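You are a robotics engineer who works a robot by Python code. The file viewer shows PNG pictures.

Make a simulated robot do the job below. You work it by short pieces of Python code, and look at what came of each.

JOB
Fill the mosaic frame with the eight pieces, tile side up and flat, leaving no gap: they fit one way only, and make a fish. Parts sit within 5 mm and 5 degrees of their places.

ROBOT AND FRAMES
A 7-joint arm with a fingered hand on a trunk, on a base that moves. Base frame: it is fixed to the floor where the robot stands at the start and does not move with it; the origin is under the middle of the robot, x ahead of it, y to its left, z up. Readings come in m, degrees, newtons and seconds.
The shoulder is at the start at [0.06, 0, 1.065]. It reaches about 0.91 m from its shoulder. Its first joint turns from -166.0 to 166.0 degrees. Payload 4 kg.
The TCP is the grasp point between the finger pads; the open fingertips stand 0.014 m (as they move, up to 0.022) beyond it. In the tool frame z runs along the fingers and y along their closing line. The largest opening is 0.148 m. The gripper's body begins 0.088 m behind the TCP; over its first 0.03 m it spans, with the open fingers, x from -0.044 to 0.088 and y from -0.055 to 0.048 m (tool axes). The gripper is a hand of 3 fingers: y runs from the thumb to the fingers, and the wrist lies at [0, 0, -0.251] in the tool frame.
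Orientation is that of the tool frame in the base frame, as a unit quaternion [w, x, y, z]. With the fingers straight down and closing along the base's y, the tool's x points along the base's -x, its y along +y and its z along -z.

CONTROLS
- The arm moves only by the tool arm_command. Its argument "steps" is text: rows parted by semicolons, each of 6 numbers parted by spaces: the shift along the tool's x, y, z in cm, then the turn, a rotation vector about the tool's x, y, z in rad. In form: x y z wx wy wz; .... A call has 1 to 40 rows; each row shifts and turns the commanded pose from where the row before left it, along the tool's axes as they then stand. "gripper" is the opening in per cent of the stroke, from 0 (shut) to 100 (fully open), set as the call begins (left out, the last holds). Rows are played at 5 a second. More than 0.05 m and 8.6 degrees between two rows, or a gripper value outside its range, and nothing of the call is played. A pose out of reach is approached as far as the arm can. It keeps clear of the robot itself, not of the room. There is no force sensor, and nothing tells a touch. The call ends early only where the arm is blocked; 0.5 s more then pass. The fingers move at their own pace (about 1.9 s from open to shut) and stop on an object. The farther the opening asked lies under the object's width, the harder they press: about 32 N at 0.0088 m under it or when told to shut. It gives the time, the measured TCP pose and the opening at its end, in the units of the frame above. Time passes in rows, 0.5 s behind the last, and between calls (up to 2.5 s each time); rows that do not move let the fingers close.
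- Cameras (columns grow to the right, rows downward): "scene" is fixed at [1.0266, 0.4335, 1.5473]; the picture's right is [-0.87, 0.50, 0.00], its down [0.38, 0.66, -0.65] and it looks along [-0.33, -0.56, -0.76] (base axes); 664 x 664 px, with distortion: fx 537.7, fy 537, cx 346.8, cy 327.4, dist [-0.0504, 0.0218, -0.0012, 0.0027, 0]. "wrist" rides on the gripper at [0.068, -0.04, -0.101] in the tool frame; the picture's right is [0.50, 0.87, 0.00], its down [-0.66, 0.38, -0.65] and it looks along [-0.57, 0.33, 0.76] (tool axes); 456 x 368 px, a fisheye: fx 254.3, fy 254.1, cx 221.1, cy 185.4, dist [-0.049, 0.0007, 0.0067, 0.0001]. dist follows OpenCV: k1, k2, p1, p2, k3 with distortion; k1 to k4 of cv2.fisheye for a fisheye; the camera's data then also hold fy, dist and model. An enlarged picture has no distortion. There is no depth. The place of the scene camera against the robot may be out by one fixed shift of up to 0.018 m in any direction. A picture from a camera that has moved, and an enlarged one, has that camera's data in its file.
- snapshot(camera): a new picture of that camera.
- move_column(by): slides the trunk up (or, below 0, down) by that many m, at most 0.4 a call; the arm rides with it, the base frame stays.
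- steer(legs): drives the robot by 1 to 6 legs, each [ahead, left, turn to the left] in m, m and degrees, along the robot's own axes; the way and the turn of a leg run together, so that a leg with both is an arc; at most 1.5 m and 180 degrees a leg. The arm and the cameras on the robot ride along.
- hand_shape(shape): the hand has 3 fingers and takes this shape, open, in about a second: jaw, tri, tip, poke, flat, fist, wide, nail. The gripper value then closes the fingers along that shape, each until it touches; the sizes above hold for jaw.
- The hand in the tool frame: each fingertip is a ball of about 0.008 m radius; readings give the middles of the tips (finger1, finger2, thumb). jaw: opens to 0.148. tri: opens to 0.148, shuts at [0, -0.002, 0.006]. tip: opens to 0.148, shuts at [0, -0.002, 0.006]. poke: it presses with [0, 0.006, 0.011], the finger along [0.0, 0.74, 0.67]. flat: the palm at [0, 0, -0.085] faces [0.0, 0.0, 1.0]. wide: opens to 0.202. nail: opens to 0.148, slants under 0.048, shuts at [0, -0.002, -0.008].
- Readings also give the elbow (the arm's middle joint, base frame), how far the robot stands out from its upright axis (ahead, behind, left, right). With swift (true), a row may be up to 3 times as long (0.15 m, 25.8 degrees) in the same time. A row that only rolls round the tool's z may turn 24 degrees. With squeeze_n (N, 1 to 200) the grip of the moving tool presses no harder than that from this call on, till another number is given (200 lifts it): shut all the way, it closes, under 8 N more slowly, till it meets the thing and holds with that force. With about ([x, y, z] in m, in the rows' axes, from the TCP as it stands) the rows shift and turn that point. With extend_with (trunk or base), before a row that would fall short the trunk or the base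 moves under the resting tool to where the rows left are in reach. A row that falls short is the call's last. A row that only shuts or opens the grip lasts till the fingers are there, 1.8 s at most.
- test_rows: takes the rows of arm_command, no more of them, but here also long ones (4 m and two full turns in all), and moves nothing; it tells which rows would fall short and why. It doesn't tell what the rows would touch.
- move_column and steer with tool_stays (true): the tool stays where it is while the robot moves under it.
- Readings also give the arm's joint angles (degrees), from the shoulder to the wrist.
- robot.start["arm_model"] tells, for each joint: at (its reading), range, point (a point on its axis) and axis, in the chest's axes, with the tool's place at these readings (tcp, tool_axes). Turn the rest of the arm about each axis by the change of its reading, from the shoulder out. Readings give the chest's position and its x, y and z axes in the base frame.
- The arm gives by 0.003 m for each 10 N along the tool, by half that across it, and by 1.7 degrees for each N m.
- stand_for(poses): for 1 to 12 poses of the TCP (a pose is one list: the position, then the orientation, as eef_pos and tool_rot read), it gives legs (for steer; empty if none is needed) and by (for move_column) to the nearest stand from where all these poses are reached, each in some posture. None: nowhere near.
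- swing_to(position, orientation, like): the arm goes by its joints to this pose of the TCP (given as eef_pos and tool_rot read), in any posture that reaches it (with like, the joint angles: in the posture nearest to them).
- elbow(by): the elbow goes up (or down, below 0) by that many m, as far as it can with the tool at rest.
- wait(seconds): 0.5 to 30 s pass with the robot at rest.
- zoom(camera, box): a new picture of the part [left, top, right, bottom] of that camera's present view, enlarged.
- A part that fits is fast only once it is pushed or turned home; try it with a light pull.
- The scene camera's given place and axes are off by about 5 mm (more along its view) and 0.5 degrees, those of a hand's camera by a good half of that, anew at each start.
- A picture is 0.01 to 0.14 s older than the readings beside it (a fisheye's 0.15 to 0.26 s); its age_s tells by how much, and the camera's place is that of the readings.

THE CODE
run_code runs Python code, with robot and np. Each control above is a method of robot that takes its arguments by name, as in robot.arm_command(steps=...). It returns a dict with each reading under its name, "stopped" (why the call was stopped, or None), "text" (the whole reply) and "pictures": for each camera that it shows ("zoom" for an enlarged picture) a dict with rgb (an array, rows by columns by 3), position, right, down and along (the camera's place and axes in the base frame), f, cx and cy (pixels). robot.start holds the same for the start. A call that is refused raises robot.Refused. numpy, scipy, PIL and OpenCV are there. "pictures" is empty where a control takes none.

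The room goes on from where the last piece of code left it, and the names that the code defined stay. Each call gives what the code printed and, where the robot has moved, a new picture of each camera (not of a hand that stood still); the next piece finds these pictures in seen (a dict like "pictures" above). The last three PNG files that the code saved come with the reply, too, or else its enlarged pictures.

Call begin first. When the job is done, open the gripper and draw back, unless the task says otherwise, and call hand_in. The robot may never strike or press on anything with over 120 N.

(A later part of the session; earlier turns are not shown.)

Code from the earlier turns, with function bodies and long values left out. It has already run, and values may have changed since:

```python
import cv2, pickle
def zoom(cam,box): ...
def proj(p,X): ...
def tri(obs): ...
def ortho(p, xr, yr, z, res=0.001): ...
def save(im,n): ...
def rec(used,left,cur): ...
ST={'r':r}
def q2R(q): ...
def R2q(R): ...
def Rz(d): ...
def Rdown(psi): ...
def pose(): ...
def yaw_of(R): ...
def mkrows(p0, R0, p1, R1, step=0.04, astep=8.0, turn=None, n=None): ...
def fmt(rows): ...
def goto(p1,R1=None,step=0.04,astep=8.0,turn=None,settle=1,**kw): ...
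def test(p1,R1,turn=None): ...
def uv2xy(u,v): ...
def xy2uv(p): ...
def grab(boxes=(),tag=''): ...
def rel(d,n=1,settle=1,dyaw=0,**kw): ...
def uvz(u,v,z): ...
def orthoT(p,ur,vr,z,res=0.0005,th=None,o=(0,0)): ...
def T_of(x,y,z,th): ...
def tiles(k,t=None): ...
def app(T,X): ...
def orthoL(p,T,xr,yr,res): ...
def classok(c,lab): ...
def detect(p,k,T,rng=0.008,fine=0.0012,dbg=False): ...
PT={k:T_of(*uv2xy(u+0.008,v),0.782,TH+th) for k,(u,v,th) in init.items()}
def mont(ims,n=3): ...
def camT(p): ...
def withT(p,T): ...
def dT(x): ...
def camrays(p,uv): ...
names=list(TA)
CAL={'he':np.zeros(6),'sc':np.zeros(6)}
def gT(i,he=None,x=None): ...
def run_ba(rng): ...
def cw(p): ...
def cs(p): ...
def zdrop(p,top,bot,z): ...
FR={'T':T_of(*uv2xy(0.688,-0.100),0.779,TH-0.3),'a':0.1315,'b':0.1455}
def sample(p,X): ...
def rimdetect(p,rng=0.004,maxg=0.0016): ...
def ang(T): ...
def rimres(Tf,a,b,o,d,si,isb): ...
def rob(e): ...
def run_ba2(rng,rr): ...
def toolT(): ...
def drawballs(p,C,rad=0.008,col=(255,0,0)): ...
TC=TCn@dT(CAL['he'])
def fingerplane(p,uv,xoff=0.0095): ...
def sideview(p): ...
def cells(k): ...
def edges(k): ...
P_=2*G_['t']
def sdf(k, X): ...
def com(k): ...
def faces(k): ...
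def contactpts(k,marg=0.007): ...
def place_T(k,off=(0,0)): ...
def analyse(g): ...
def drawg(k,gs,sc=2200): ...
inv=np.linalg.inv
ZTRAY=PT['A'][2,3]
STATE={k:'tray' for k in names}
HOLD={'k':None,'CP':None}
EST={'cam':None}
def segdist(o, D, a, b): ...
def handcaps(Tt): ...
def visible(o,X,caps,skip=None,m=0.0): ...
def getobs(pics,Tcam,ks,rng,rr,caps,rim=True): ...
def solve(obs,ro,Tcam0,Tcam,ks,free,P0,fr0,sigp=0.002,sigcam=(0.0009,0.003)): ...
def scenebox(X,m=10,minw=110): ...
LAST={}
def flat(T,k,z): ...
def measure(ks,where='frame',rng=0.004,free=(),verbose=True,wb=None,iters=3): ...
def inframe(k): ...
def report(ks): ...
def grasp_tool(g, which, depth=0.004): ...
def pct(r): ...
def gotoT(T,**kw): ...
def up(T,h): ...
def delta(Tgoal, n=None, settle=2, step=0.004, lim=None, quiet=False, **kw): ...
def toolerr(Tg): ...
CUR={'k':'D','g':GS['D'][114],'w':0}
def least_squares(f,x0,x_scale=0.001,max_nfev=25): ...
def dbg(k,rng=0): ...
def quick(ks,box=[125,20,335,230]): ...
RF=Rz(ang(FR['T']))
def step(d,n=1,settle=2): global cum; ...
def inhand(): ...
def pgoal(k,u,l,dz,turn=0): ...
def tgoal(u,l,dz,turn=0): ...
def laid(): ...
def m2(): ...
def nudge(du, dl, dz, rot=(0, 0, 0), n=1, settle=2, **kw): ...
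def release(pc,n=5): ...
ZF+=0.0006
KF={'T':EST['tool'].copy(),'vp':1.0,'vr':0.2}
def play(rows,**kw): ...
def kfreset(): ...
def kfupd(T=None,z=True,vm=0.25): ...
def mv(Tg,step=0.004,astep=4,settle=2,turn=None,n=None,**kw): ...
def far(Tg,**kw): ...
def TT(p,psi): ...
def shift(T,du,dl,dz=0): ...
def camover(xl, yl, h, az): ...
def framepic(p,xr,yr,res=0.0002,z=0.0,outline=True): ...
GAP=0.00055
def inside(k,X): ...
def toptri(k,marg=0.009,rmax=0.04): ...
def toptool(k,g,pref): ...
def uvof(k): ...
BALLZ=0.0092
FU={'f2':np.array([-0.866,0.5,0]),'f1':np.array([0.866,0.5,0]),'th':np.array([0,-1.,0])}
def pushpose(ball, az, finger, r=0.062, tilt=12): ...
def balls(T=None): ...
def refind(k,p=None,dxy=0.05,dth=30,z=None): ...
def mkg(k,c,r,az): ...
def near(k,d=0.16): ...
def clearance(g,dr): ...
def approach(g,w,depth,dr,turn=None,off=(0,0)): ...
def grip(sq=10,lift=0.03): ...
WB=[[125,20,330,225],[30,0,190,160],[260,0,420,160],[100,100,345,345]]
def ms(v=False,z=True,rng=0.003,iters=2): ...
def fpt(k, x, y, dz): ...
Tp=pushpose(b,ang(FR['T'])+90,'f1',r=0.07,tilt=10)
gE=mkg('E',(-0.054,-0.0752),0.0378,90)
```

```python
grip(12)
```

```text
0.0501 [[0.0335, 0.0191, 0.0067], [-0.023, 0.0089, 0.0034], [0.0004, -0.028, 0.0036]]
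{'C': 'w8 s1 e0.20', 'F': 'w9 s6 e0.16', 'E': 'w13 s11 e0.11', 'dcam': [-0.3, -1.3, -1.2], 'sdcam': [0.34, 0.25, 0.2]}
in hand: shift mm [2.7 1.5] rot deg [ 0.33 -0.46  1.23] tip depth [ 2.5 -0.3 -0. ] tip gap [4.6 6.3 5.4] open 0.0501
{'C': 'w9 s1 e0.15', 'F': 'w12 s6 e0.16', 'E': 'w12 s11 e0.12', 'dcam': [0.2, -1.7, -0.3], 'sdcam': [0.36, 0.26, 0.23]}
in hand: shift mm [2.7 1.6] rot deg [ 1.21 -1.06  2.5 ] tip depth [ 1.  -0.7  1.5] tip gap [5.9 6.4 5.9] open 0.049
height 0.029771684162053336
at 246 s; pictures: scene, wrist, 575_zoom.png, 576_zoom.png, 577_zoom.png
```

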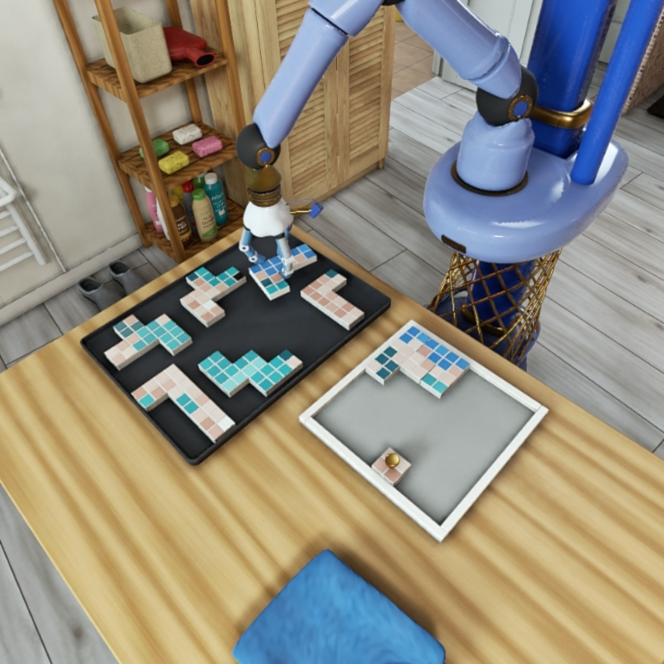

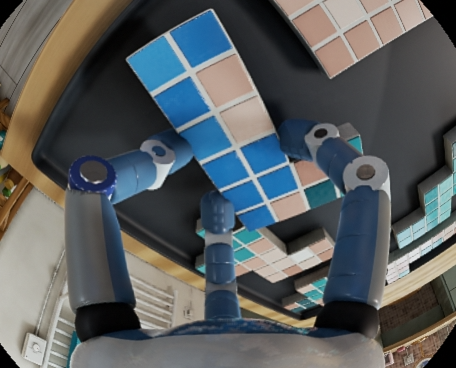

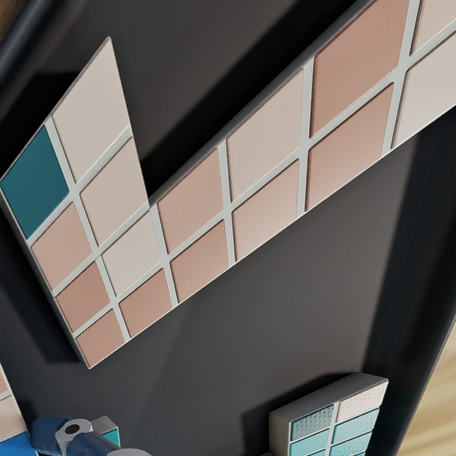

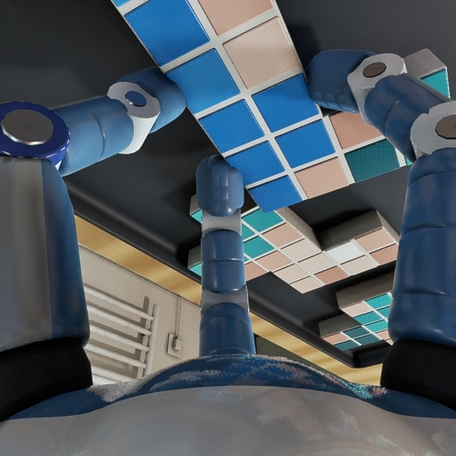

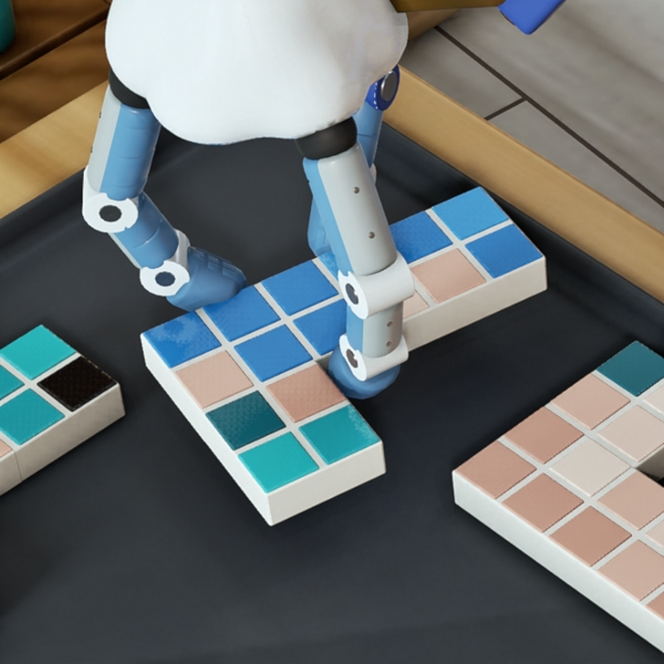

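```python
mv(up(KF['T'],0.04),step=0.015,settle=0)
far(tgoal(4,-0.2,65),step=0.025,settle=0); far(tgoal(4,-0.2,24),step=0.012,settle=3)
ms(True,rng=0.006,iters=3); inhand(); report(laid()); print(ST['r']['fingertips'])
```

```text
far err mm [-0.2 -2.3 -1.6] yaw -131.1 joints [-45.7, 34.6, -11.4, 105.8, 8.1, 39.2, 88.4]
far err mm [ 0.3 -1.9 -2.2] yaw -131.0 joints [-44.7, 39.6, -10.2, 105.9, 9.4, 34.1, 87.5]
{'G': 'w4 s9 e0.14', 'D': 'w6 s14 e0.32', 'E': 'w13 s16 e0.15', 'rim': 'w[0, 11, 14, 0] s127 e0.09', 'dcam': [-1.3, -1.0, -0.1], 'sdcam': [0.36, 0.26, 0.22]}
E up 4.58 left 0.23 turn 2.02 | dz 22.34 tilt -0.07 0.96
in hand: shift mm [4.  1.8] rot deg [ 1.7  -2.    0.69] tip depth [0.7 0.6 2.4] tip gap [4.9 5.7 6.3] open 0.0492
G up 0.01 left -1.03 turn 0.67 | dz 0.00 tilt -0.00 0.00
D up -0.44 left -0.70 turn 0.02 | dz -0.01 tilt -0.00 -0.00
[[0.0347, 0.0199, 0.0056], [-0.021, 0.0093, 0.0033], [-0.0001, -0.0273, 0.0047]]
at 253 s; pictures: scene, wrist, 585_zoom.png, 586_zoom.png, 587_zoom.png
```

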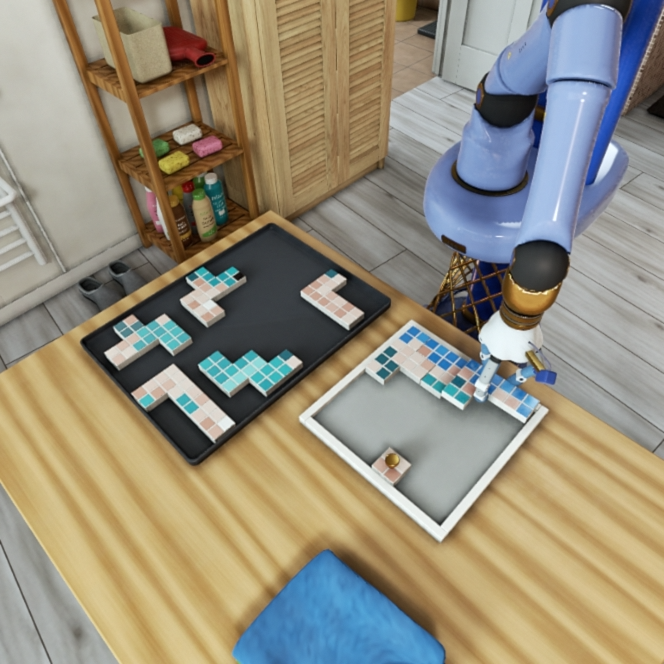

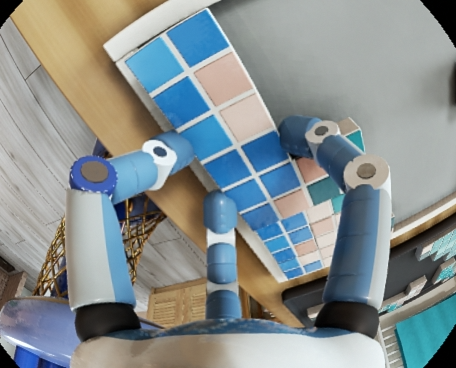

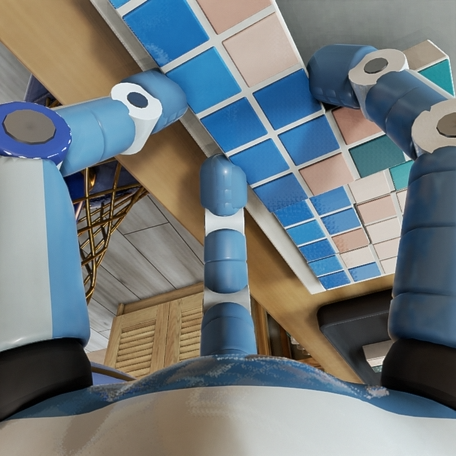

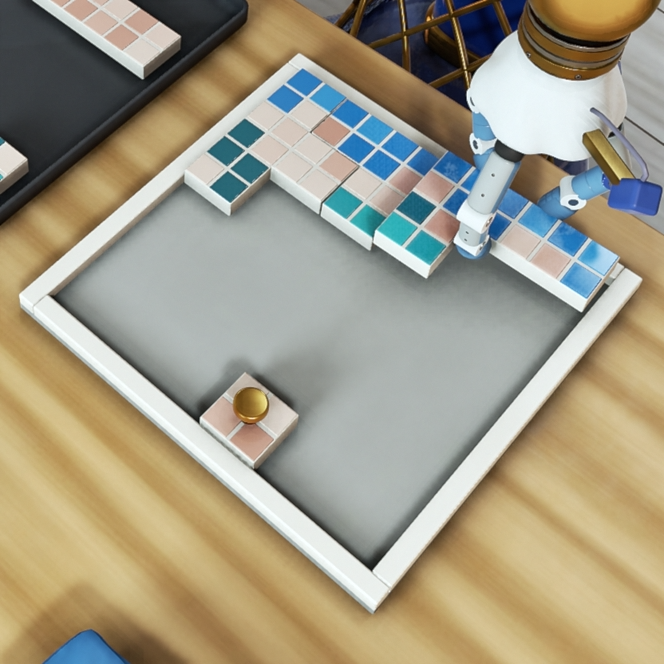

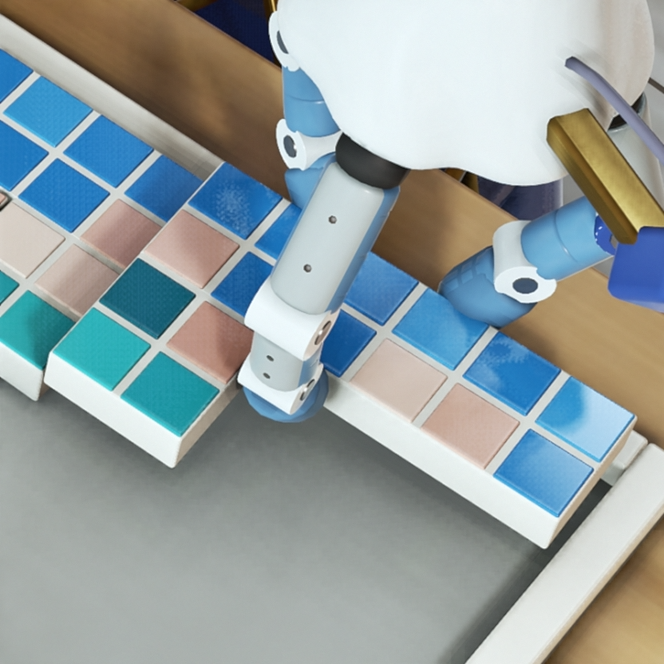

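```python
A_TRUE=0.1321; KNOB=np.array([2.5*P_,0.5*P_])
def outline(k,z=0.0):
    X=[];N=[]
    for n,e,(d,s0,s1) in faces(k):
        for s in np.linspace(s0+2*GAP+0.0003,s1-2*GAP-0.0003,int((s1-s0)/0.008)+2): X.append([*(n*(d-GAP)+e*s),z]); N.append([*n,0])
    return np.array(X),np.array(N)
def gaps(k,T=None,z=-0.0155,show=True,skip=()):
    # least gap (mm) on each side, in the frame's axes
    T=PT[k] if T is None else T; X,N=outline(k,z); F=inv(FR['T'])@T; Xf=app(F,X); Nf=N@F[:3,:3].T; out={}
    obs_=[(j,inv(PT[j])@FR['T']) for j in laid() if j!=k and j not in skip]
    for nm,d in dict(up=(1,0),down=(-1,0),left=(0,1),right=(0,-1)).items():
        d=np.array(d,float); m=Nf[:,:2]@d>0.9; s=np.arange(-0.004,0.0101,0.00005); Q=Xf[m][:,None,:2]+s[None,:,None]*d
        hit={'rim':(Q@d)>A_TRUE,'o':(np.abs(Q-KNOB)<P_/2-GAP).all(-1)}
        for j,M in obs_: hit[j]=sdf(j,Q@M[:2,:2].T+M[:2,3])<GAP+1e-9
        best=(10,'')
        for j,h in hit.items():
            if h.any():
                g=(s[h.any(0).argmax()]+(GAP if j not in('rim','o') else 0))*1000
                if g<best[0]: best=(round(float(g),2),j)
        out[nm]=best
    if show: print('   gaps',out)
    return out
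print(gaps('E',pgoal('E',3,-0.2,0),z=0))
mv(tgoal(3,-0.2,18.5),step=0.003); ms(); gaps('E'); inhand()
```

```text
gaps {'up': (10, ''), 'down': (4.2, 'rim'), 'left': (1.4, 'rim'), 'right': (1.45, 'G')}
{'up': (10, ''), 'down': (4.2, 'rim'), 'left': (1.4, 'rim'), 'right': (1.45, 'G')}
E up 1.76 left -1.50 turn -2.44 | dz 19.46 tilt 0.57 -0.15
   gaps {'up': (-3.45, 'G'), 'down': (0.75, 'rim'), 'left': (1.3, 'rim'), 'right': (-1.9, 'G')}
in hand: shift mm [3.2 1.6] rot deg [ 2.08 -1.38  2.72] tip depth [ 0.7 -0.3  2.3] tip gap [4.5 5.4 6.4] open 0.0484
at 254 s; pictures: scene, wrist, 593_zoom.png, 594_zoom.png, 595_zoom.png
```

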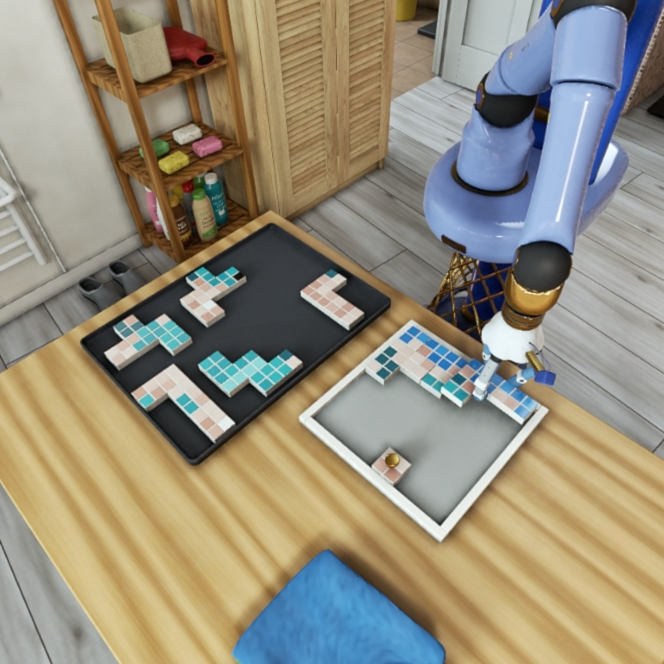

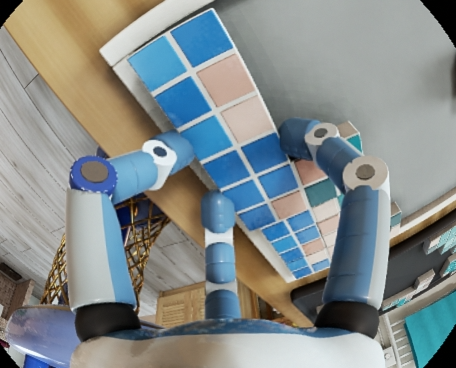

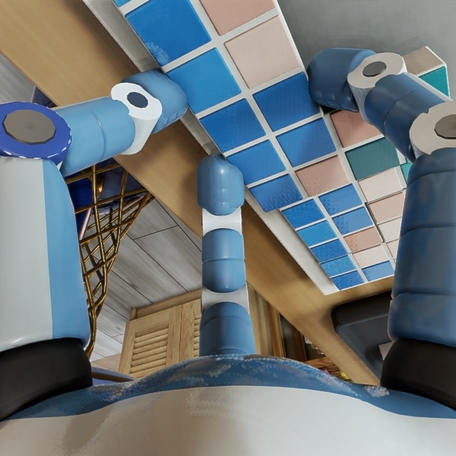

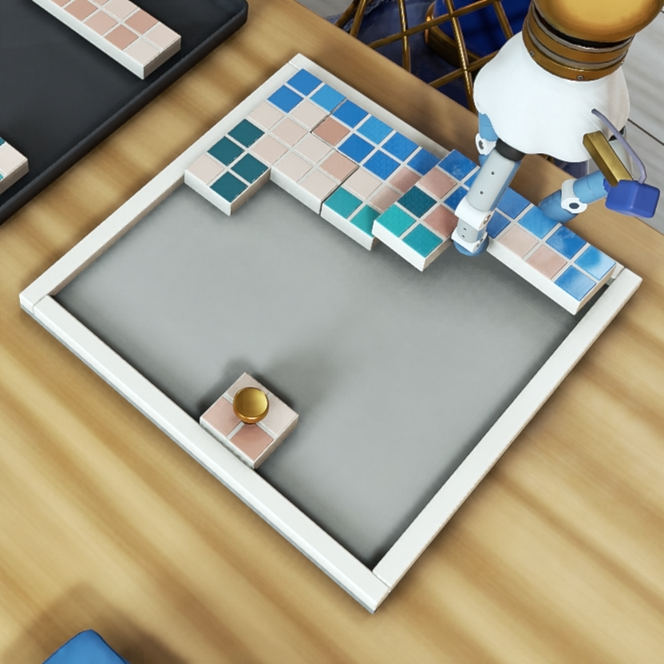

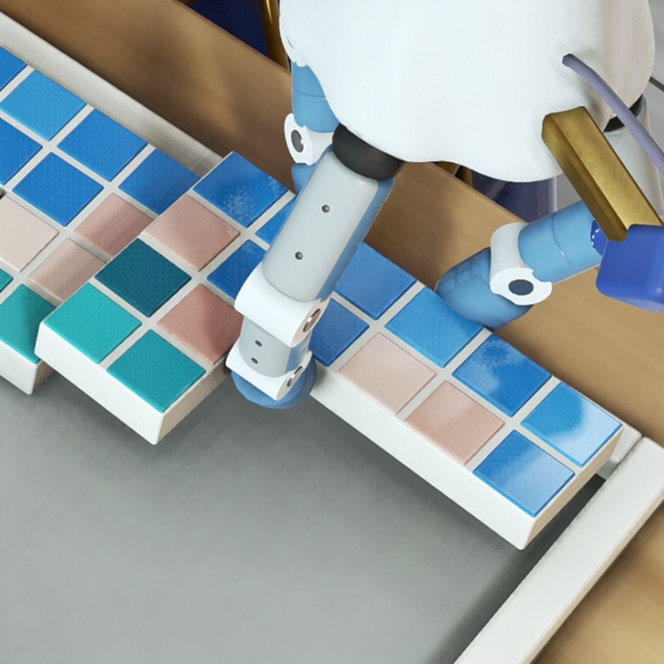

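```python
mv(up(KF['T'],0.004),settle=0); mv(tgoal(98,-6,22),step=0.012); ms(rng=0.006,iters=3); gaps('E'); inhand()
mv(tgoal(98,-5,3),step=0.004); ms(rng=0.006,iters=3); gaps('E'); inhand()
```

```text
E up 98.14 left -3.97 turn -0.48 | dz 23.88 tilt -0.63 0.44
   gaps {'up': (10, ''), 'down': (10, ''), 'left': (5.1, 'rim'), 'right': (10, '')}
in hand: shift mm [3.5 1.3] rot deg [ 2.11 -1.97  2.84] tip depth [1.5 0.4 2.6] tip gap [5.2 6.1 6.5] open 0.0489
E up 99.79 left -5.13 turn 2.60 | dz 1.88 tilt -1.02 0.55
   gaps {'up': (10, ''), 'down': (10, ''), 'left': (6.25, 'rim'), 'right': (10, '')}
in hand: shift mm [4.3 1.3] rot deg [ 1.83 -2.64  0.25] tip depth [1.4 0.2 2.3] tip gap [5.3 6.1 6.2] open 0.049
at 259 s; pictures: scene, wrist, 609_zoom.png, 610_zoom.png, 611_zoom.png
```

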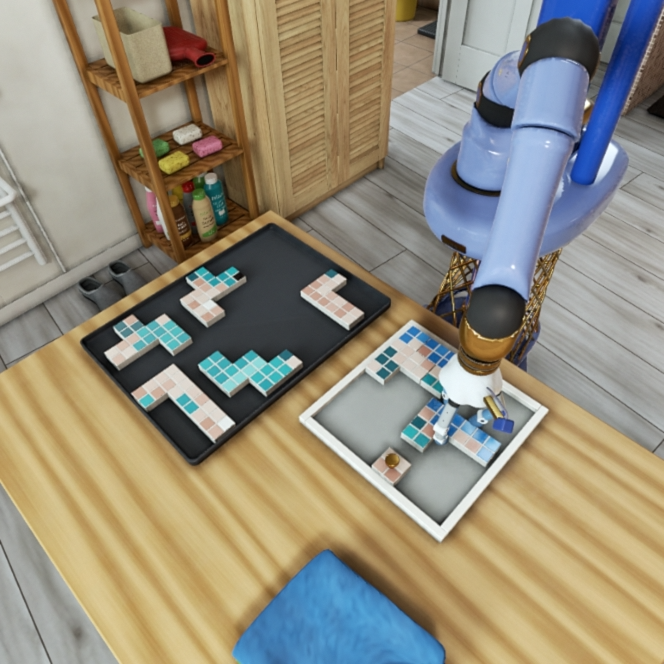

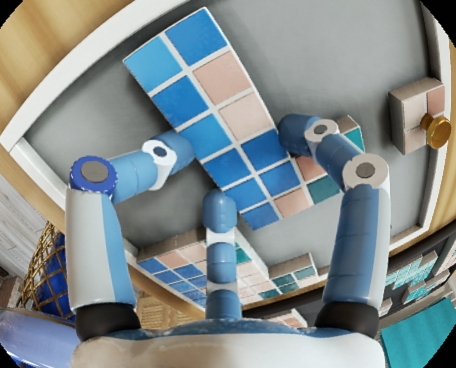

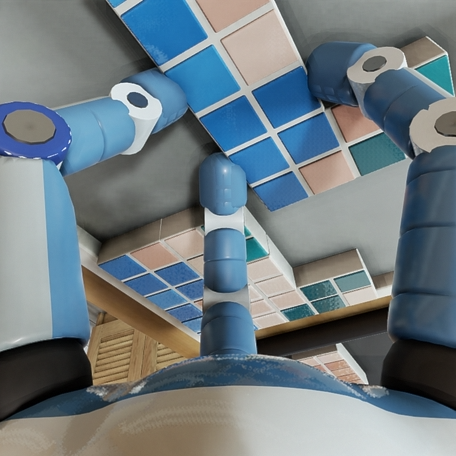

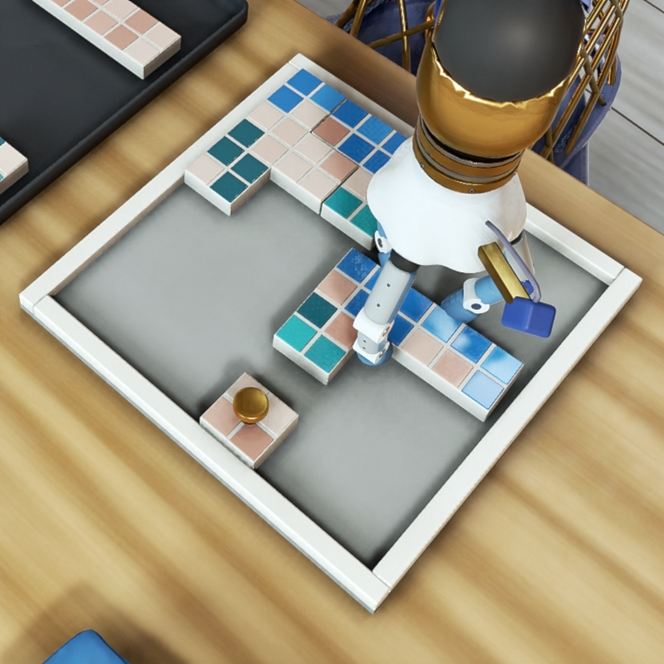

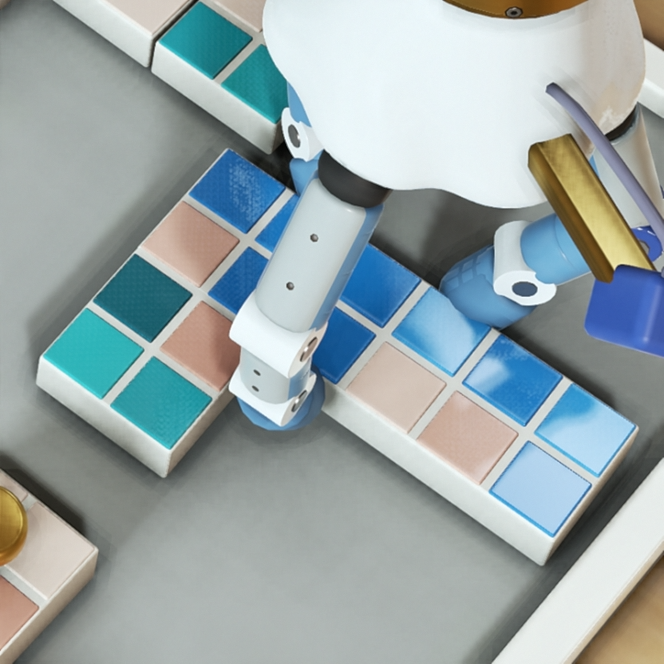

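```python
def hq():
    k=HOLD['k']; p=zoom('wrist',WB[0]); Tcam0=camT(p)@dT(CAL['he']); PT[k]=Tcam0@HOLD['CP']; P0={k:PT[k].copy()}
    for rng in (0.005,0.002,0):
        obs,ro=getobs([('w',p)],Tcam0,[k],rng,0,handcaps(Tcam0@inv(TC)),rim=False)
        Tcam,info=solve(obs,ro,Tcam0,Tcam0,[k],{k},P0,FR['T'].copy(),sigcam=(1e-5,1e-5))
    HOLD['CP']=inv(Tcam)@PT[k]; inhand(); print('     ',info[k],ST['r']['fingertips'],ST['r']['clock'])
for i in range(5):
    ST['r']=robot.wait(seconds=0.5); hq()
print('fixed opening')
play([np.zeros(6)]*2,gripper=30,squeeze_n=200); hq()
for i in range(4):
    ST['r']=robot.wait(seconds=0.5); hq()
```

```text
in hand: shift mm [4.1 1.4] rot deg [ 1.71 -3.04  0.28] tip depth [1.  0.2 2.1] tip gap [5.4 6.  6.1] open 0.049
      w7 s0 e0.10 [[0.0363, 0.0179, 0.0069], [-0.0208, 0.0087, 0.0028], [-0.0001, -0.0273, 0.0047]] 259.2
in hand: shift mm [4.2 1.4] rot deg [ 1.65 -3.09  0.24] tip depth [1.  0.3 2.1] tip gap [5.4 6.  6.2] open 0.049
      w7 s0 e0.07 [[0.0363, 0.0179, 0.0069], [-0.0208, 0.0087, 0.0028], [-0.0001, -0.0273, 0.0047]] 259.7
in hand: shift mm [4.2 1.4] rot deg [ 1.6  -2.81  0.25] tip depth [1.1 0.1 2. ] tip gap [5.4 6.  6.2] open 0.049
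      w7 s0 e0.06 [[0.0363, 0.0179, 0.0069], [-0.0208, 0.0087, 0.0028], [-0.0001, -0.0273, 0.0047]] 260.2
in hand: shift mm [4.2 1.4] rot deg [ 1.68 -3.04  0.25] tip depth [1.  0.2 2.1] tip gap [5.4 6.  6.1] open 0.049
      w7 s0 e0.11 [[0.0363, 0.0179, 0.0069], [-0.0208, 0.0087, 0.0028], [-0.0001, -0.0273, 0.0047]] 260.8
in hand: shift mm [4.  1.5] rot deg [ 1.45 -2.89  0.21] tip depth [ 0.9 -0.1  1.7] tip gap [5.4 6.  6.1] open 0.049
      w7 s0 e0.07 [[0.0363, 0.0179, 0.0069], [-0.0208, 0.0087, 0.0028], [-0.0001, -0.0273, 0.0047]] 261.3
fixed opening
in hand: shift mm [3.8 1.6] rot deg [ 2.12 -3.11  1.99] tip depth [ 1.2 -1.   1.2] tip gap [4.8 6.7 5.7] open 0.0476
      w7 s0 e0.08 [[0.034, 0.0202, 0.0071], [-0.021, 0.0064, 0.0014], [-0.0001, -0.0254, 0.0036]] 262.2
in hand: shift mm [3.6 1.5] rot deg [ 1.51 -2.84  2.57] tip depth [1.  0.4 0.6] tip gap [5.2 5.2 5.6] open 0.0475
      w7 s0 e0.09 [[0.0349, 0.0192, 0.0068], [-0.0203, 0.007, 0.0032], [0.0004, -0.0261, 0.0035]] 262.7
in hand: shift mm [4.  1.4] rot deg [ 1.65 -3.14  1.3 ] tip depth [ 0.8 -0.4  0.7] tip gap [5.  5.4 5.4] open 0.048
      w7 s0 e0.06 [[0.0349, 0.0192, 0.0068], [-0.0196, 0.007, 0.0023], [0.0004, -0.0261, 0.0035]] 263.2
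in hand: shift mm [4.  1.3] rot deg [ 1.4  -3.01  1.06] tip depth [ 1.  -0.7  0.4] tip gap [6.3 5.6 5.3] open 0.048
      w7 s0 e0.08 [[0.0361, 0.0198, 0.0071], [-0.0202, 0.0078, 0.0021], [0.0004, -0.0261, 0.0035]] 263.7
in hand: shift mm [4.4 1.5] rot deg [ 1.51 -3.07  0.17] tip depth [ 1.5 -0.6  0.6] tip gap [4.8 6.2 5.4] open 0.048
      w7 s0 e0.11 [[0.0359, 0.0178, 0.0074], [-0.0202, 0.0078, 0.0021], [0.0004, -0.0261, 0.0035]] 264.2
at 264 s; pictures: scene, wrist, 628_zoom.png, 630_zoom.png, 632_zoom.png
```

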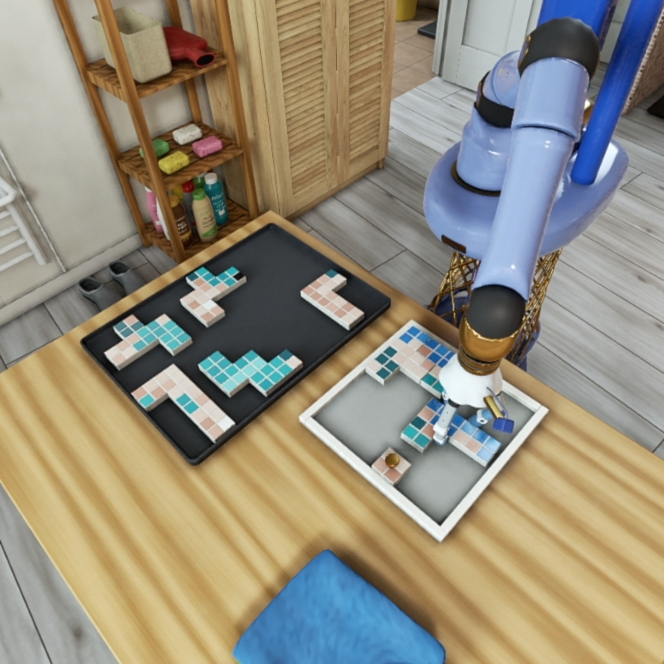

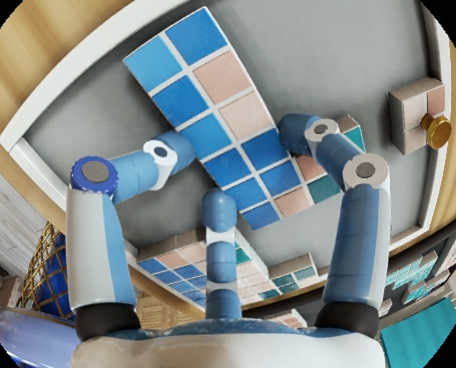

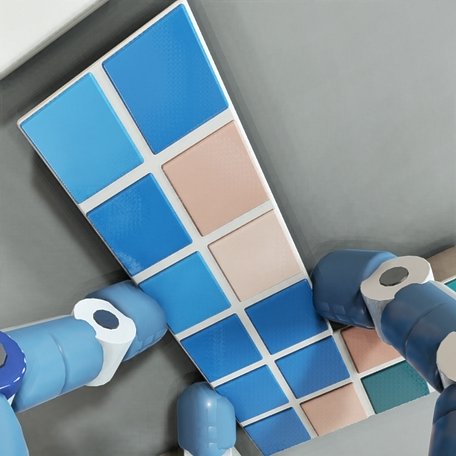

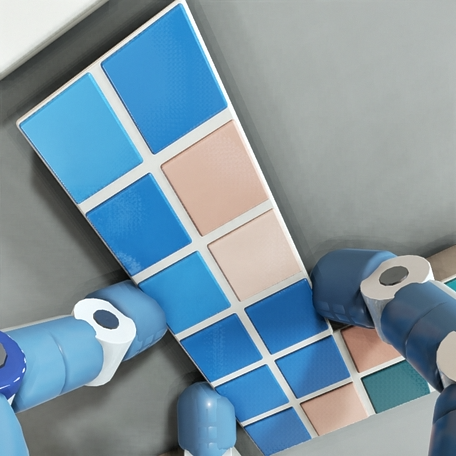

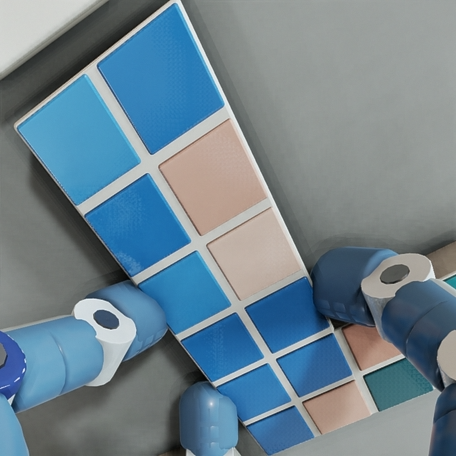

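```python
def shot(extra=None):
    # one small picture in place of the many enlarged ones
    p=[q for kd,q in LAST['pics'] if kd=='s'][-1]; save(cv2.resize(p['rgb'],(520,520),interpolation=cv2.INTER_AREA) if extra is None else extra,'v.png')
ms(rng=0.005,iters=3); mv(tgoal(102,-5,0.3,turn=inframe('E')[2]),step=0.002); ms(z=False,rng=0.004)
release(52,8); STATE['E']='frame'
mv(up(KF['T'],0.02),step=0.005); measure(laid(),free=['E'],rng=0.005); kfupd(); report(laid())
gE2=mkg('E',(-0.0263,-2*P_+0.0263),0.0339,135)
print(sdf('E',gE2['Q']))
for w in range(3): print(w,yaw_of((PT['E']@grasp_tool(gE2,w))[:3,:3]))
shot()
```

```text
E up 100.02 left -5.00 turn 2.71 | dz 1.88 tilt -0.83 0.83
E up 101.40 left -7.36 turn -0.02 | dz 1.03 tilt 0.85 0.32
0.0776 [[0.0414, 0.0231, 0.006], [-0.0412, 0.0243, 0.0061], [0.0002, -0.0461, 0.0061]]
{'G': 'w7 s4 e0.14', 'E': 'w19 s21 e0.16', 'D': 'w0 s14 e0.34', 'rim': 'w[15, 4, 27, 0] s122 e0.12', 'dcam': [0.1, -0.5, -0.2], 'sdcam': [0.27, 0.21, 0.11]}
G up -0.77 left -2.14 turn 0.05 | dz -0.00 tilt -0.00 0.00
E up 102.07 left -6.70 turn 0.32 | dz 0.40 tilt 0.03 -0.03
D up -0.45 left -1.20 turn 0.18 | dz 0.00 tilt -0.00 0.00
[0.00699342 0.00699489 0.00699489]
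0 31.747027178743597
1 151.74703481583867
2 -88.25295909448991
at 270 s; pictures: scene, wrist, v.png
```

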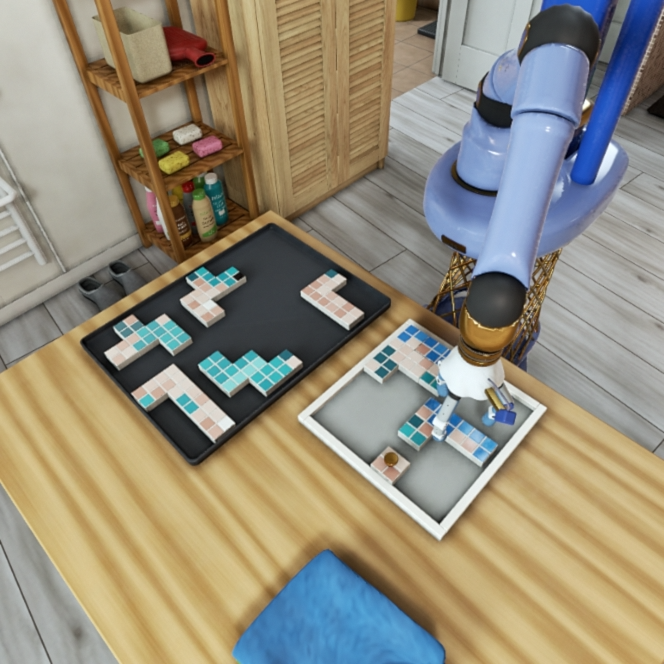

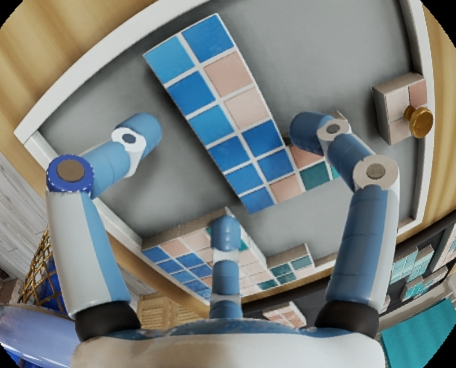

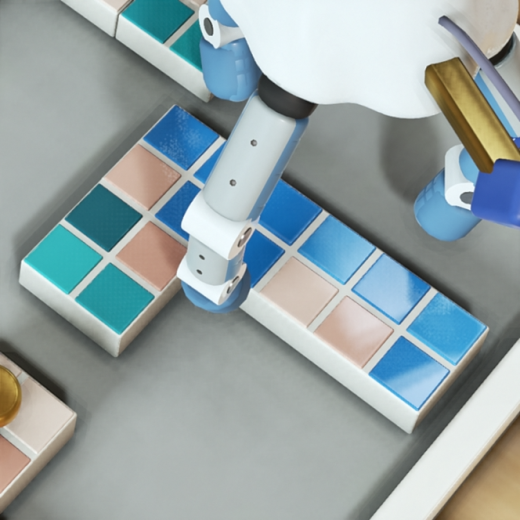

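```python
mv(up(KF['T'],0.05),step=0.012)
def reframe():
    p=zoom('scene',[285,300,560,560]); old=FR['T'].copy()
    for rr in (0.008,0.004,0.002,0.0015):
        obs,ro=getobs([('s',p)],EST['cam'],[],0,rr,handcaps(toolT()))
        for i in range(3): Tc,info=solve([],ro,EST['cam'],EST['cam'],[],set(),{},FR['T'].copy())
    print('frame',xy2uv(FR['T'][:2,3]),ang(FR['T']),info['rim'])
reframe()
measure(laid(),rng=0.006); kfupd(); report(laid()); print(xy2uv(FR['T'][:2,3]),ang(FR['T']))
def overview():
    p=cs(zoom('scene',[285,300,560,560])); T=FR['T'].copy(); T[2,3]=ZF; im,_=orthoL(p,T,(-0.155,0.155),(-0.155,0.155),0.0005); return im
shot(overview())
```

```text
frame [ 0.6875772  -0.11142688] 16.524163184022097 w[0, 0, 0, 0] s107 e0.06
{'G': 'w14 s12 e0.16', 'E': 'w18 s22 e0.16', 'D': 'w7 s30 e0.34', 'rim': 'w[16, 29, 31, 0] s131 e0.11', 'dcam': [-0.6, -0.9, 0.3], 'sdcam': [0.26, 0.23, 0.1]}
G up -0.78 left -1.77 turn 0.04 | dz 0.00 tilt -0.00 0.00
E up 101.83 left -6.80 turn 0.28 | dz 0.00 tilt -0.00 0.00
D up -0.51 left -0.88 turn 0.09 | dz 0.01 tilt 0.00 0.00
[ 0.68761443 -0.11130837] 16.50292430867446
at 271 s; pictures: scene, wrist, v.png
```

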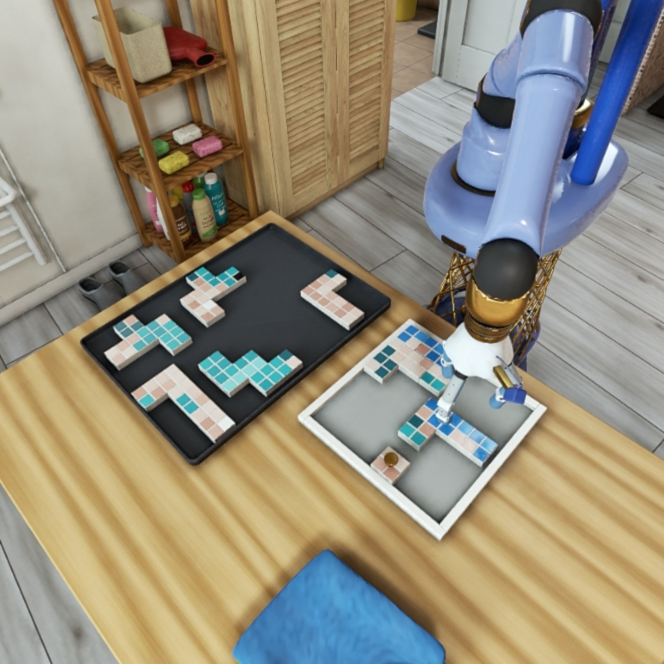

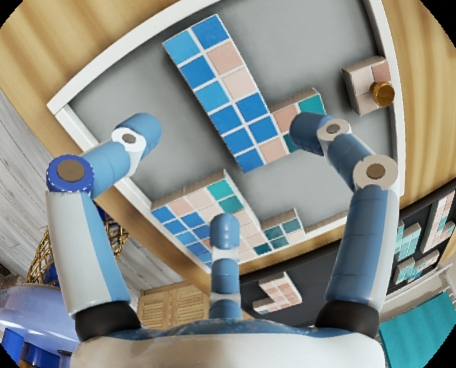

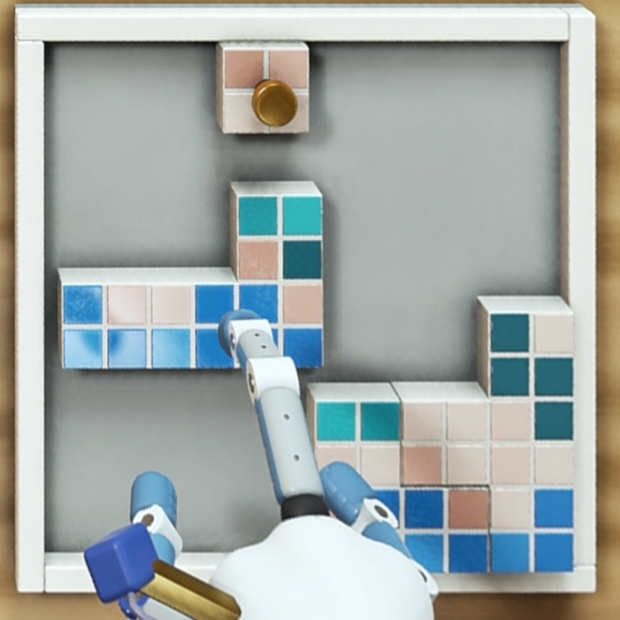

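```python
GAP=0.0005; A_TRUE=0.1320
def fclear(T,r,show=True,skip=()):
    # room beside each fingertip (mm from the ball's middle) to things that stand higher than the tip's underside
    out=[]
    for f in ('f1','f2','th'):
        b=app(T,FU[f]*r+[0,0,BALLZ]); zb=b[2]-0.008; o={}
        for j in names:
            if j in skip or STATE[j]=='hand': continue
            d=float(sdf(j,app(inv(PT[j]),b))); top=app(PT[j],np.r_[com(j),0])[2]
            if d<0.016: o[j]=(round(d*1000,1),round((zb-top)*1000,1))
        q=app(inv(FR['T']),b); m=np.abs(q[:2]).max()
        if A_TRUE-0.016<m<FR['b']+0.016: o['rim']=(round(1000*max(A_TRUE-m,m-FR['b']),1),round((zb-FR['T'][2,3])*1000,1))
        e=np.abs(q[:2]-KNOB)-P_/2+GAP; d=np.linalg.norm(np.maximum(e,0))+min(e.max(),0)
        if d<0.016: o['o']=(round(d*1000,1),round((zb-ZF)*1000,1))
        if np.linalg.norm(q[:2]-KNOB)<0.04: o['KNOB']=round(1000*np.linalg.norm(q[:2]-KNOB),1)
        uv=b@RF; d=min(uv[0]-0.530,1.004-uv[0],uv[1]+0.676,-0.310-uv[1])
        if -0.02<d<0.016: o['tray']=(round(d*1000,1),round((zb-0.7775)*1000,1))
        out.append((f,{a:tuple(float(x) for x in np.atleast_1d(v)) for a,v in o.items()}))
    if show: print('   fingers (side, height):',out)
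def look(k,**kw):
    if STATE[k]=='frame' or (STATE[k]=='hand' and abs(app(inv(FR['T']),PT[k][:3,3])[1])<0.2): return measure(laid(),**kw)
    return measure(([k] if STATE[k]!='hand' else [])+near(k),'tray',**kw)
def approach(g,w,depth,dr,turn=None,off=(0,0),h=0.06):
    k=g['k']; CUR.update(k=k,g=g,w=w,depth=depth)
    tg=lambda:PT[k]@T_of(off[0],off[1],0,0)@grasp_tool(g,w,depth); CUR['tg']=tg; fclear(tg(),g['r']+dr)
    far(up(tg(),h),gripper=pct(g['r']+dr),settle=0,turn=turn); far(up(tg(),0.017),step=0.012,settle=3)
    look(k,rng=0.004); kfupd(); toolerr(up(tg(),0.017))
    if np.linalg.norm((EST['tool'][:3,3]-tg()[:3,3])[:2])>0.0012:
        mv(up(tg(),0.015)); look(k,rng=0.003,iters=2,verbose=False); kfupd(); toolerr(up(tg(),0.015))
    mv(tg(),step=0.003); look(k,rng=0.003,iters=2,verbose=False); kfupd(); toolerr(tg())
    if np.abs(EST['tool'][:3,3]-tg()[:3,3]).max()>0.0009:
        mv(tg()); look(k,rng=0.003,iters=2,verbose=False); kfupd(); toolerr(tg())
def grip(sq=10,lift=0.03):
    k=CUR['k']; HOLD['CP']=inv(EST['cam'])@PT[k]; z0=app(PT[k],np.r_[com(k),0])[2]
    r=play([np.zeros(6)]*10,gripper=0,squeeze_n=sq); print(r['opening'],r['fingertips'])
    HOLD['k']=k; STATE[k]='hand'
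    look(k,rng=0.006,verbose=False); inhand()
    if lift:
        mv(up(KF['T'],0.009),step=0.003,settle=0); mv(up(KF['T'],lift-0.009),step=0.008)
        look(k,rng=0.005); kfupd(); inhand(); print('height',app(PT[k],np.r_[com(k),0])[2]-z0)
approach(gE2,2,0.001,0.007); shot()
```

```text
fingers (side, height): [('f1', {'E': (11.9, -12.2)}), ('f2', {'E': (13.7, -12.2)}), ('th', {'E': (13.7, -12.2)})]
far err mm [ 2.8 -0.6  1.8] yaw -87.7 joints [-24.7, 45.7, 1.2, 83.1, -1.1, 51.0, 41.3]
far err mm [ 2.3 -2.  -0.4] yaw -88.1 joints [-24.8, 50.1, 1.0, 83.7, -1.1, 46.1, 41.4]
{'G': 'w2 s0 e0.07', 'E': 'w20 s23 e0.10', 'D': 'w7 s20 e0.23', 'rim': 'w[4, 14, 22, 0] s137 e0.08', 'dcam': [-0.3, 0.3, 0.0], 'sdcam': [0.2, 0.19, 0.1]}
tool-goal mm [ 1.08 -0.53  0.03] deg [-0.09  0.04  0.14]
tool-goal mm [0.61 0.43 0.78] deg [-0.11  0.05  0.15]
tool-goal mm [0.1  0.92 0.32] deg [-0.12  0.02  0.15]
tool-goal mm [ 0.87  0.4  -0.29] deg [-0.05  0.    0.15]
at 278 s; pictures: scene, wrist, v.png
```

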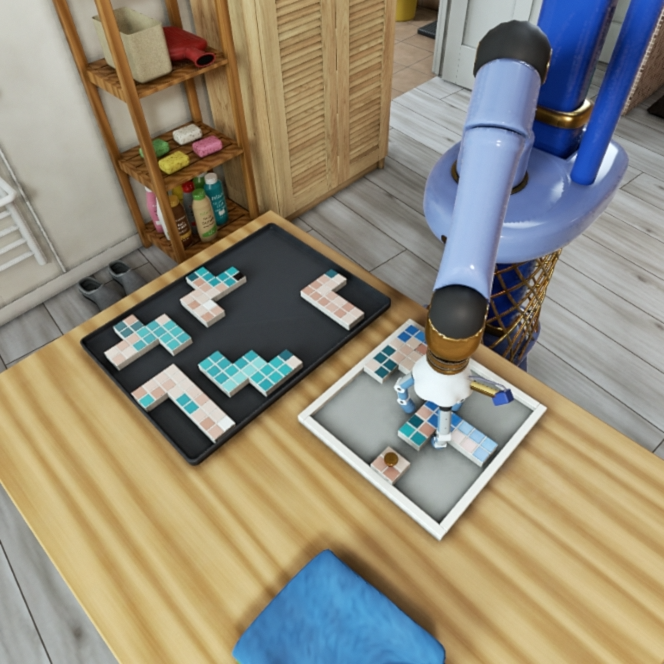

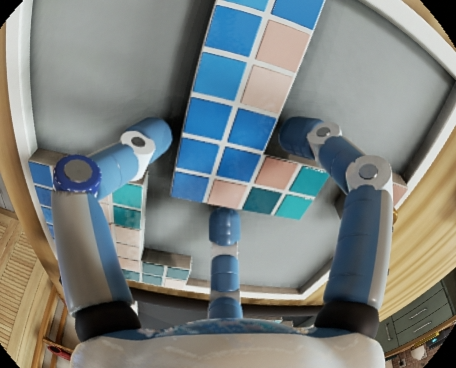

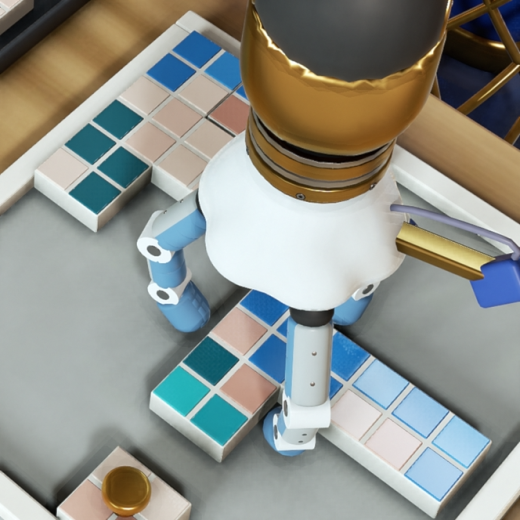

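```python
grip(12,lift=0.02)
for i in range(3):
    mv(shift(KF['T'],0,(-1)**i*3,0),n=3,settle=3); hq()
shot()
```

```text
0.0506 [[0.0277, 0.0161, 0.0062], [-0.0281, 0.0151, 0.0054], [-0.0008, -0.0322, 0.0056]]
in hand: shift mm [-0.1  0.5] rot deg [ 0.04 -0.25 -0.17] tip depth [1.9 1.3 1.5] tip gap [5.3 5.1 5.9] open 0.0506
{'G': '-', 'D': 'w9 s9 e0.26', 'E': 'w15 s16 e0.13', 'rim': 'w[4, 16, 22, 0] s118 e0.10', 'dcam': [-0.1, 0.2, -0.3], 'sdcam': [0.28, 0.22, 0.11]}
in hand: shift mm [0.1 0.4] rot deg [-0.11 -0.48 -0.14] tip depth [2.  1.7 1.6] tip gap [5.4 5.3 5.9] open 0.0506
height 0.02030101041659038
in hand: shift mm [0.  0.2] rot deg [-0.5  -0.82 -0.39] tip depth [1.9 1.8 1.3] tip gap [5.4 5.3 5. ] open 0.0512
      w8 s0 e0.06 [[0.0277, 0.0161, 0.0062], [-0.0281, 0.0151, 0.0054], [0.0004, -0.0319, 0.0057]] 283.8
in hand: shift mm [-0.1  0.1] rot deg [-0.64 -0.74 -0.24] tip depth [1.8 1.7 1.5] tip gap [5.6 5.1 7. ] open 0.0512
      w8 s0 e0.08 [[0.0277, 0.0161, 0.0062], [-0.0281, 0.0151, 0.0054], [-0.0003, -0.0338, 0.0061]] 285.1
in hand: shift mm [-0.1  0.1] rot deg [-0.64 -0.87 -0.24] tip depth [1.7 1.7 1.5] tip gap [5.7 5.1 7. ] open 0.0512
      w8 s0 e0.06 [[0.0277, 0.0161, 0.0062], [-0.0281, 0.0151, 0.0054], [-0.0003, -0.0338, 0.0061]] 286.4
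at 286 s; pictures: scene, wrist, v.png
```

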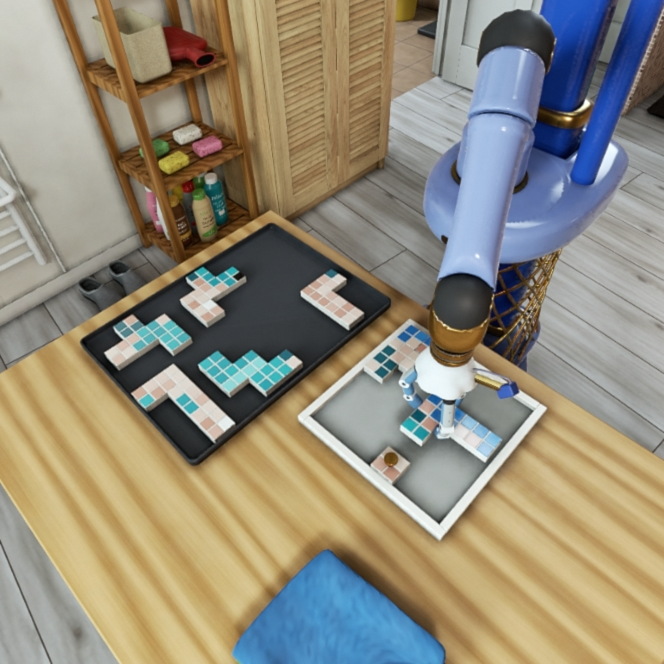

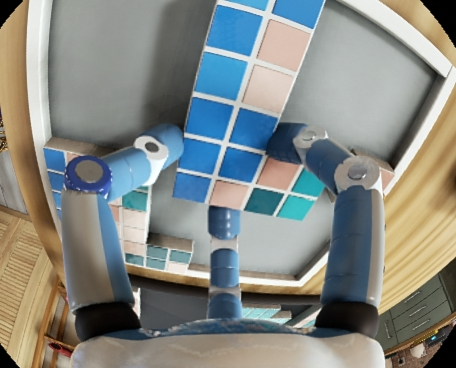

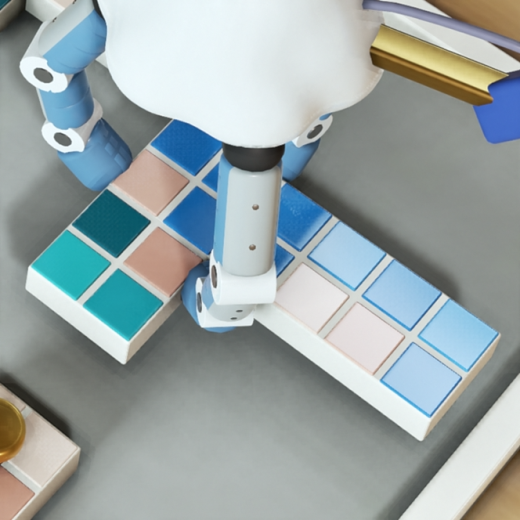

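```python
def pat(k,u,v,z,th):
    c=np.r_[com(k),0]; T=T_of(0,0,0,16.2+th); T[:3,3]=RF@np.array([u,v,z])-T[:3,:3]@c; return T
def tat(u,v,z,th): return pat(HOLD['k'],u,v,z,th)@inv(TC@HOLD['CP'])
def putdown(u,v,th,z0=None,r_open=0.041,state='tray'):
    k=HOLD['k']; z0=ZTRAY if z0 is None else z0; fclear(tat(u,v,z0,th),r_open)
    far(tat(u,v,z0+0.065,th),step=0.025,settle=0); far(tat(u,v,z0+0.018,th),step=0.012,settle=3)
    PT[k]=toolT()@TC@HOLD['CP']; look(k,rng=0.006); kfupd(); inhand(); print(uvof(k))
    mv(tat(u,v,z0+0.0006,th),step=0.003); look(k,rng=0.003,iters=2,verbose=False); print(uvof(k),app(PT[k],np.r_[com(k),0])[2]-z0)
    release(pct(r_open)); STATE[k]=state; PT[k]=flat(PT[k],k,z0)
    mv(up(KF['T'],0.012),step=0.004,settle=0); mv(up(KF['T'],0.03),step=0.01); look(k,rng=0.005); kfupd(); print(uvof(k))
mv(up(KF['T'],0.045),step=0.012,settle=0)
putdown(0.601,-0.581,-90); shot()
```

```text
fingers (side, height): [('f1', {}), ('f2', {}), ('th', {})]
far err mm [ 0.7  0.6 -3.8] yaw -88.9 joints [35.9, 38.5, -1.1, 98.2, 1.8, 44.4, -21.9]
far err mm [ 0.7 -1.5 -3.3] yaw -88.9 joints [36.1, 43.7, -1.0, 98.6, 2.0, 38.6, -22.2]
{'C': 'w0 s4 e0.12', 'E': 'w15 s9 e0.13', 'dcam': [0.2, -1.6, -0.2], 'sdcam': [0.57, 0.35, 0.69]}
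in hand: shift mm [0.2 0.4] rot deg [-0.42 -0.2  -0.55] tip depth [1.4 1.4 0.7] tip gap [5.3 5.4 4.9] open 0.0494
[ 597.5 -583.2  -89.8]
[ 597.6 -585.4  -90.1] 0.0009918774967164756
0.0655 [[0.0352, 0.0213, 0.0065], [-0.0356, 0.02, 0.0063], [-0.0004, -0.0415, 0.0066]]
{'E': 'w16 s13 e0.19', 'C': 'w0 s20 e0.24', 'dcam': [-0.3, -1.1, -0.1], 'sdcam': [0.42, 0.44, 0.33]}
[ 597.8 -584.8  -90. ]
at 300 s; pictures: scene, wrist, v.png
```

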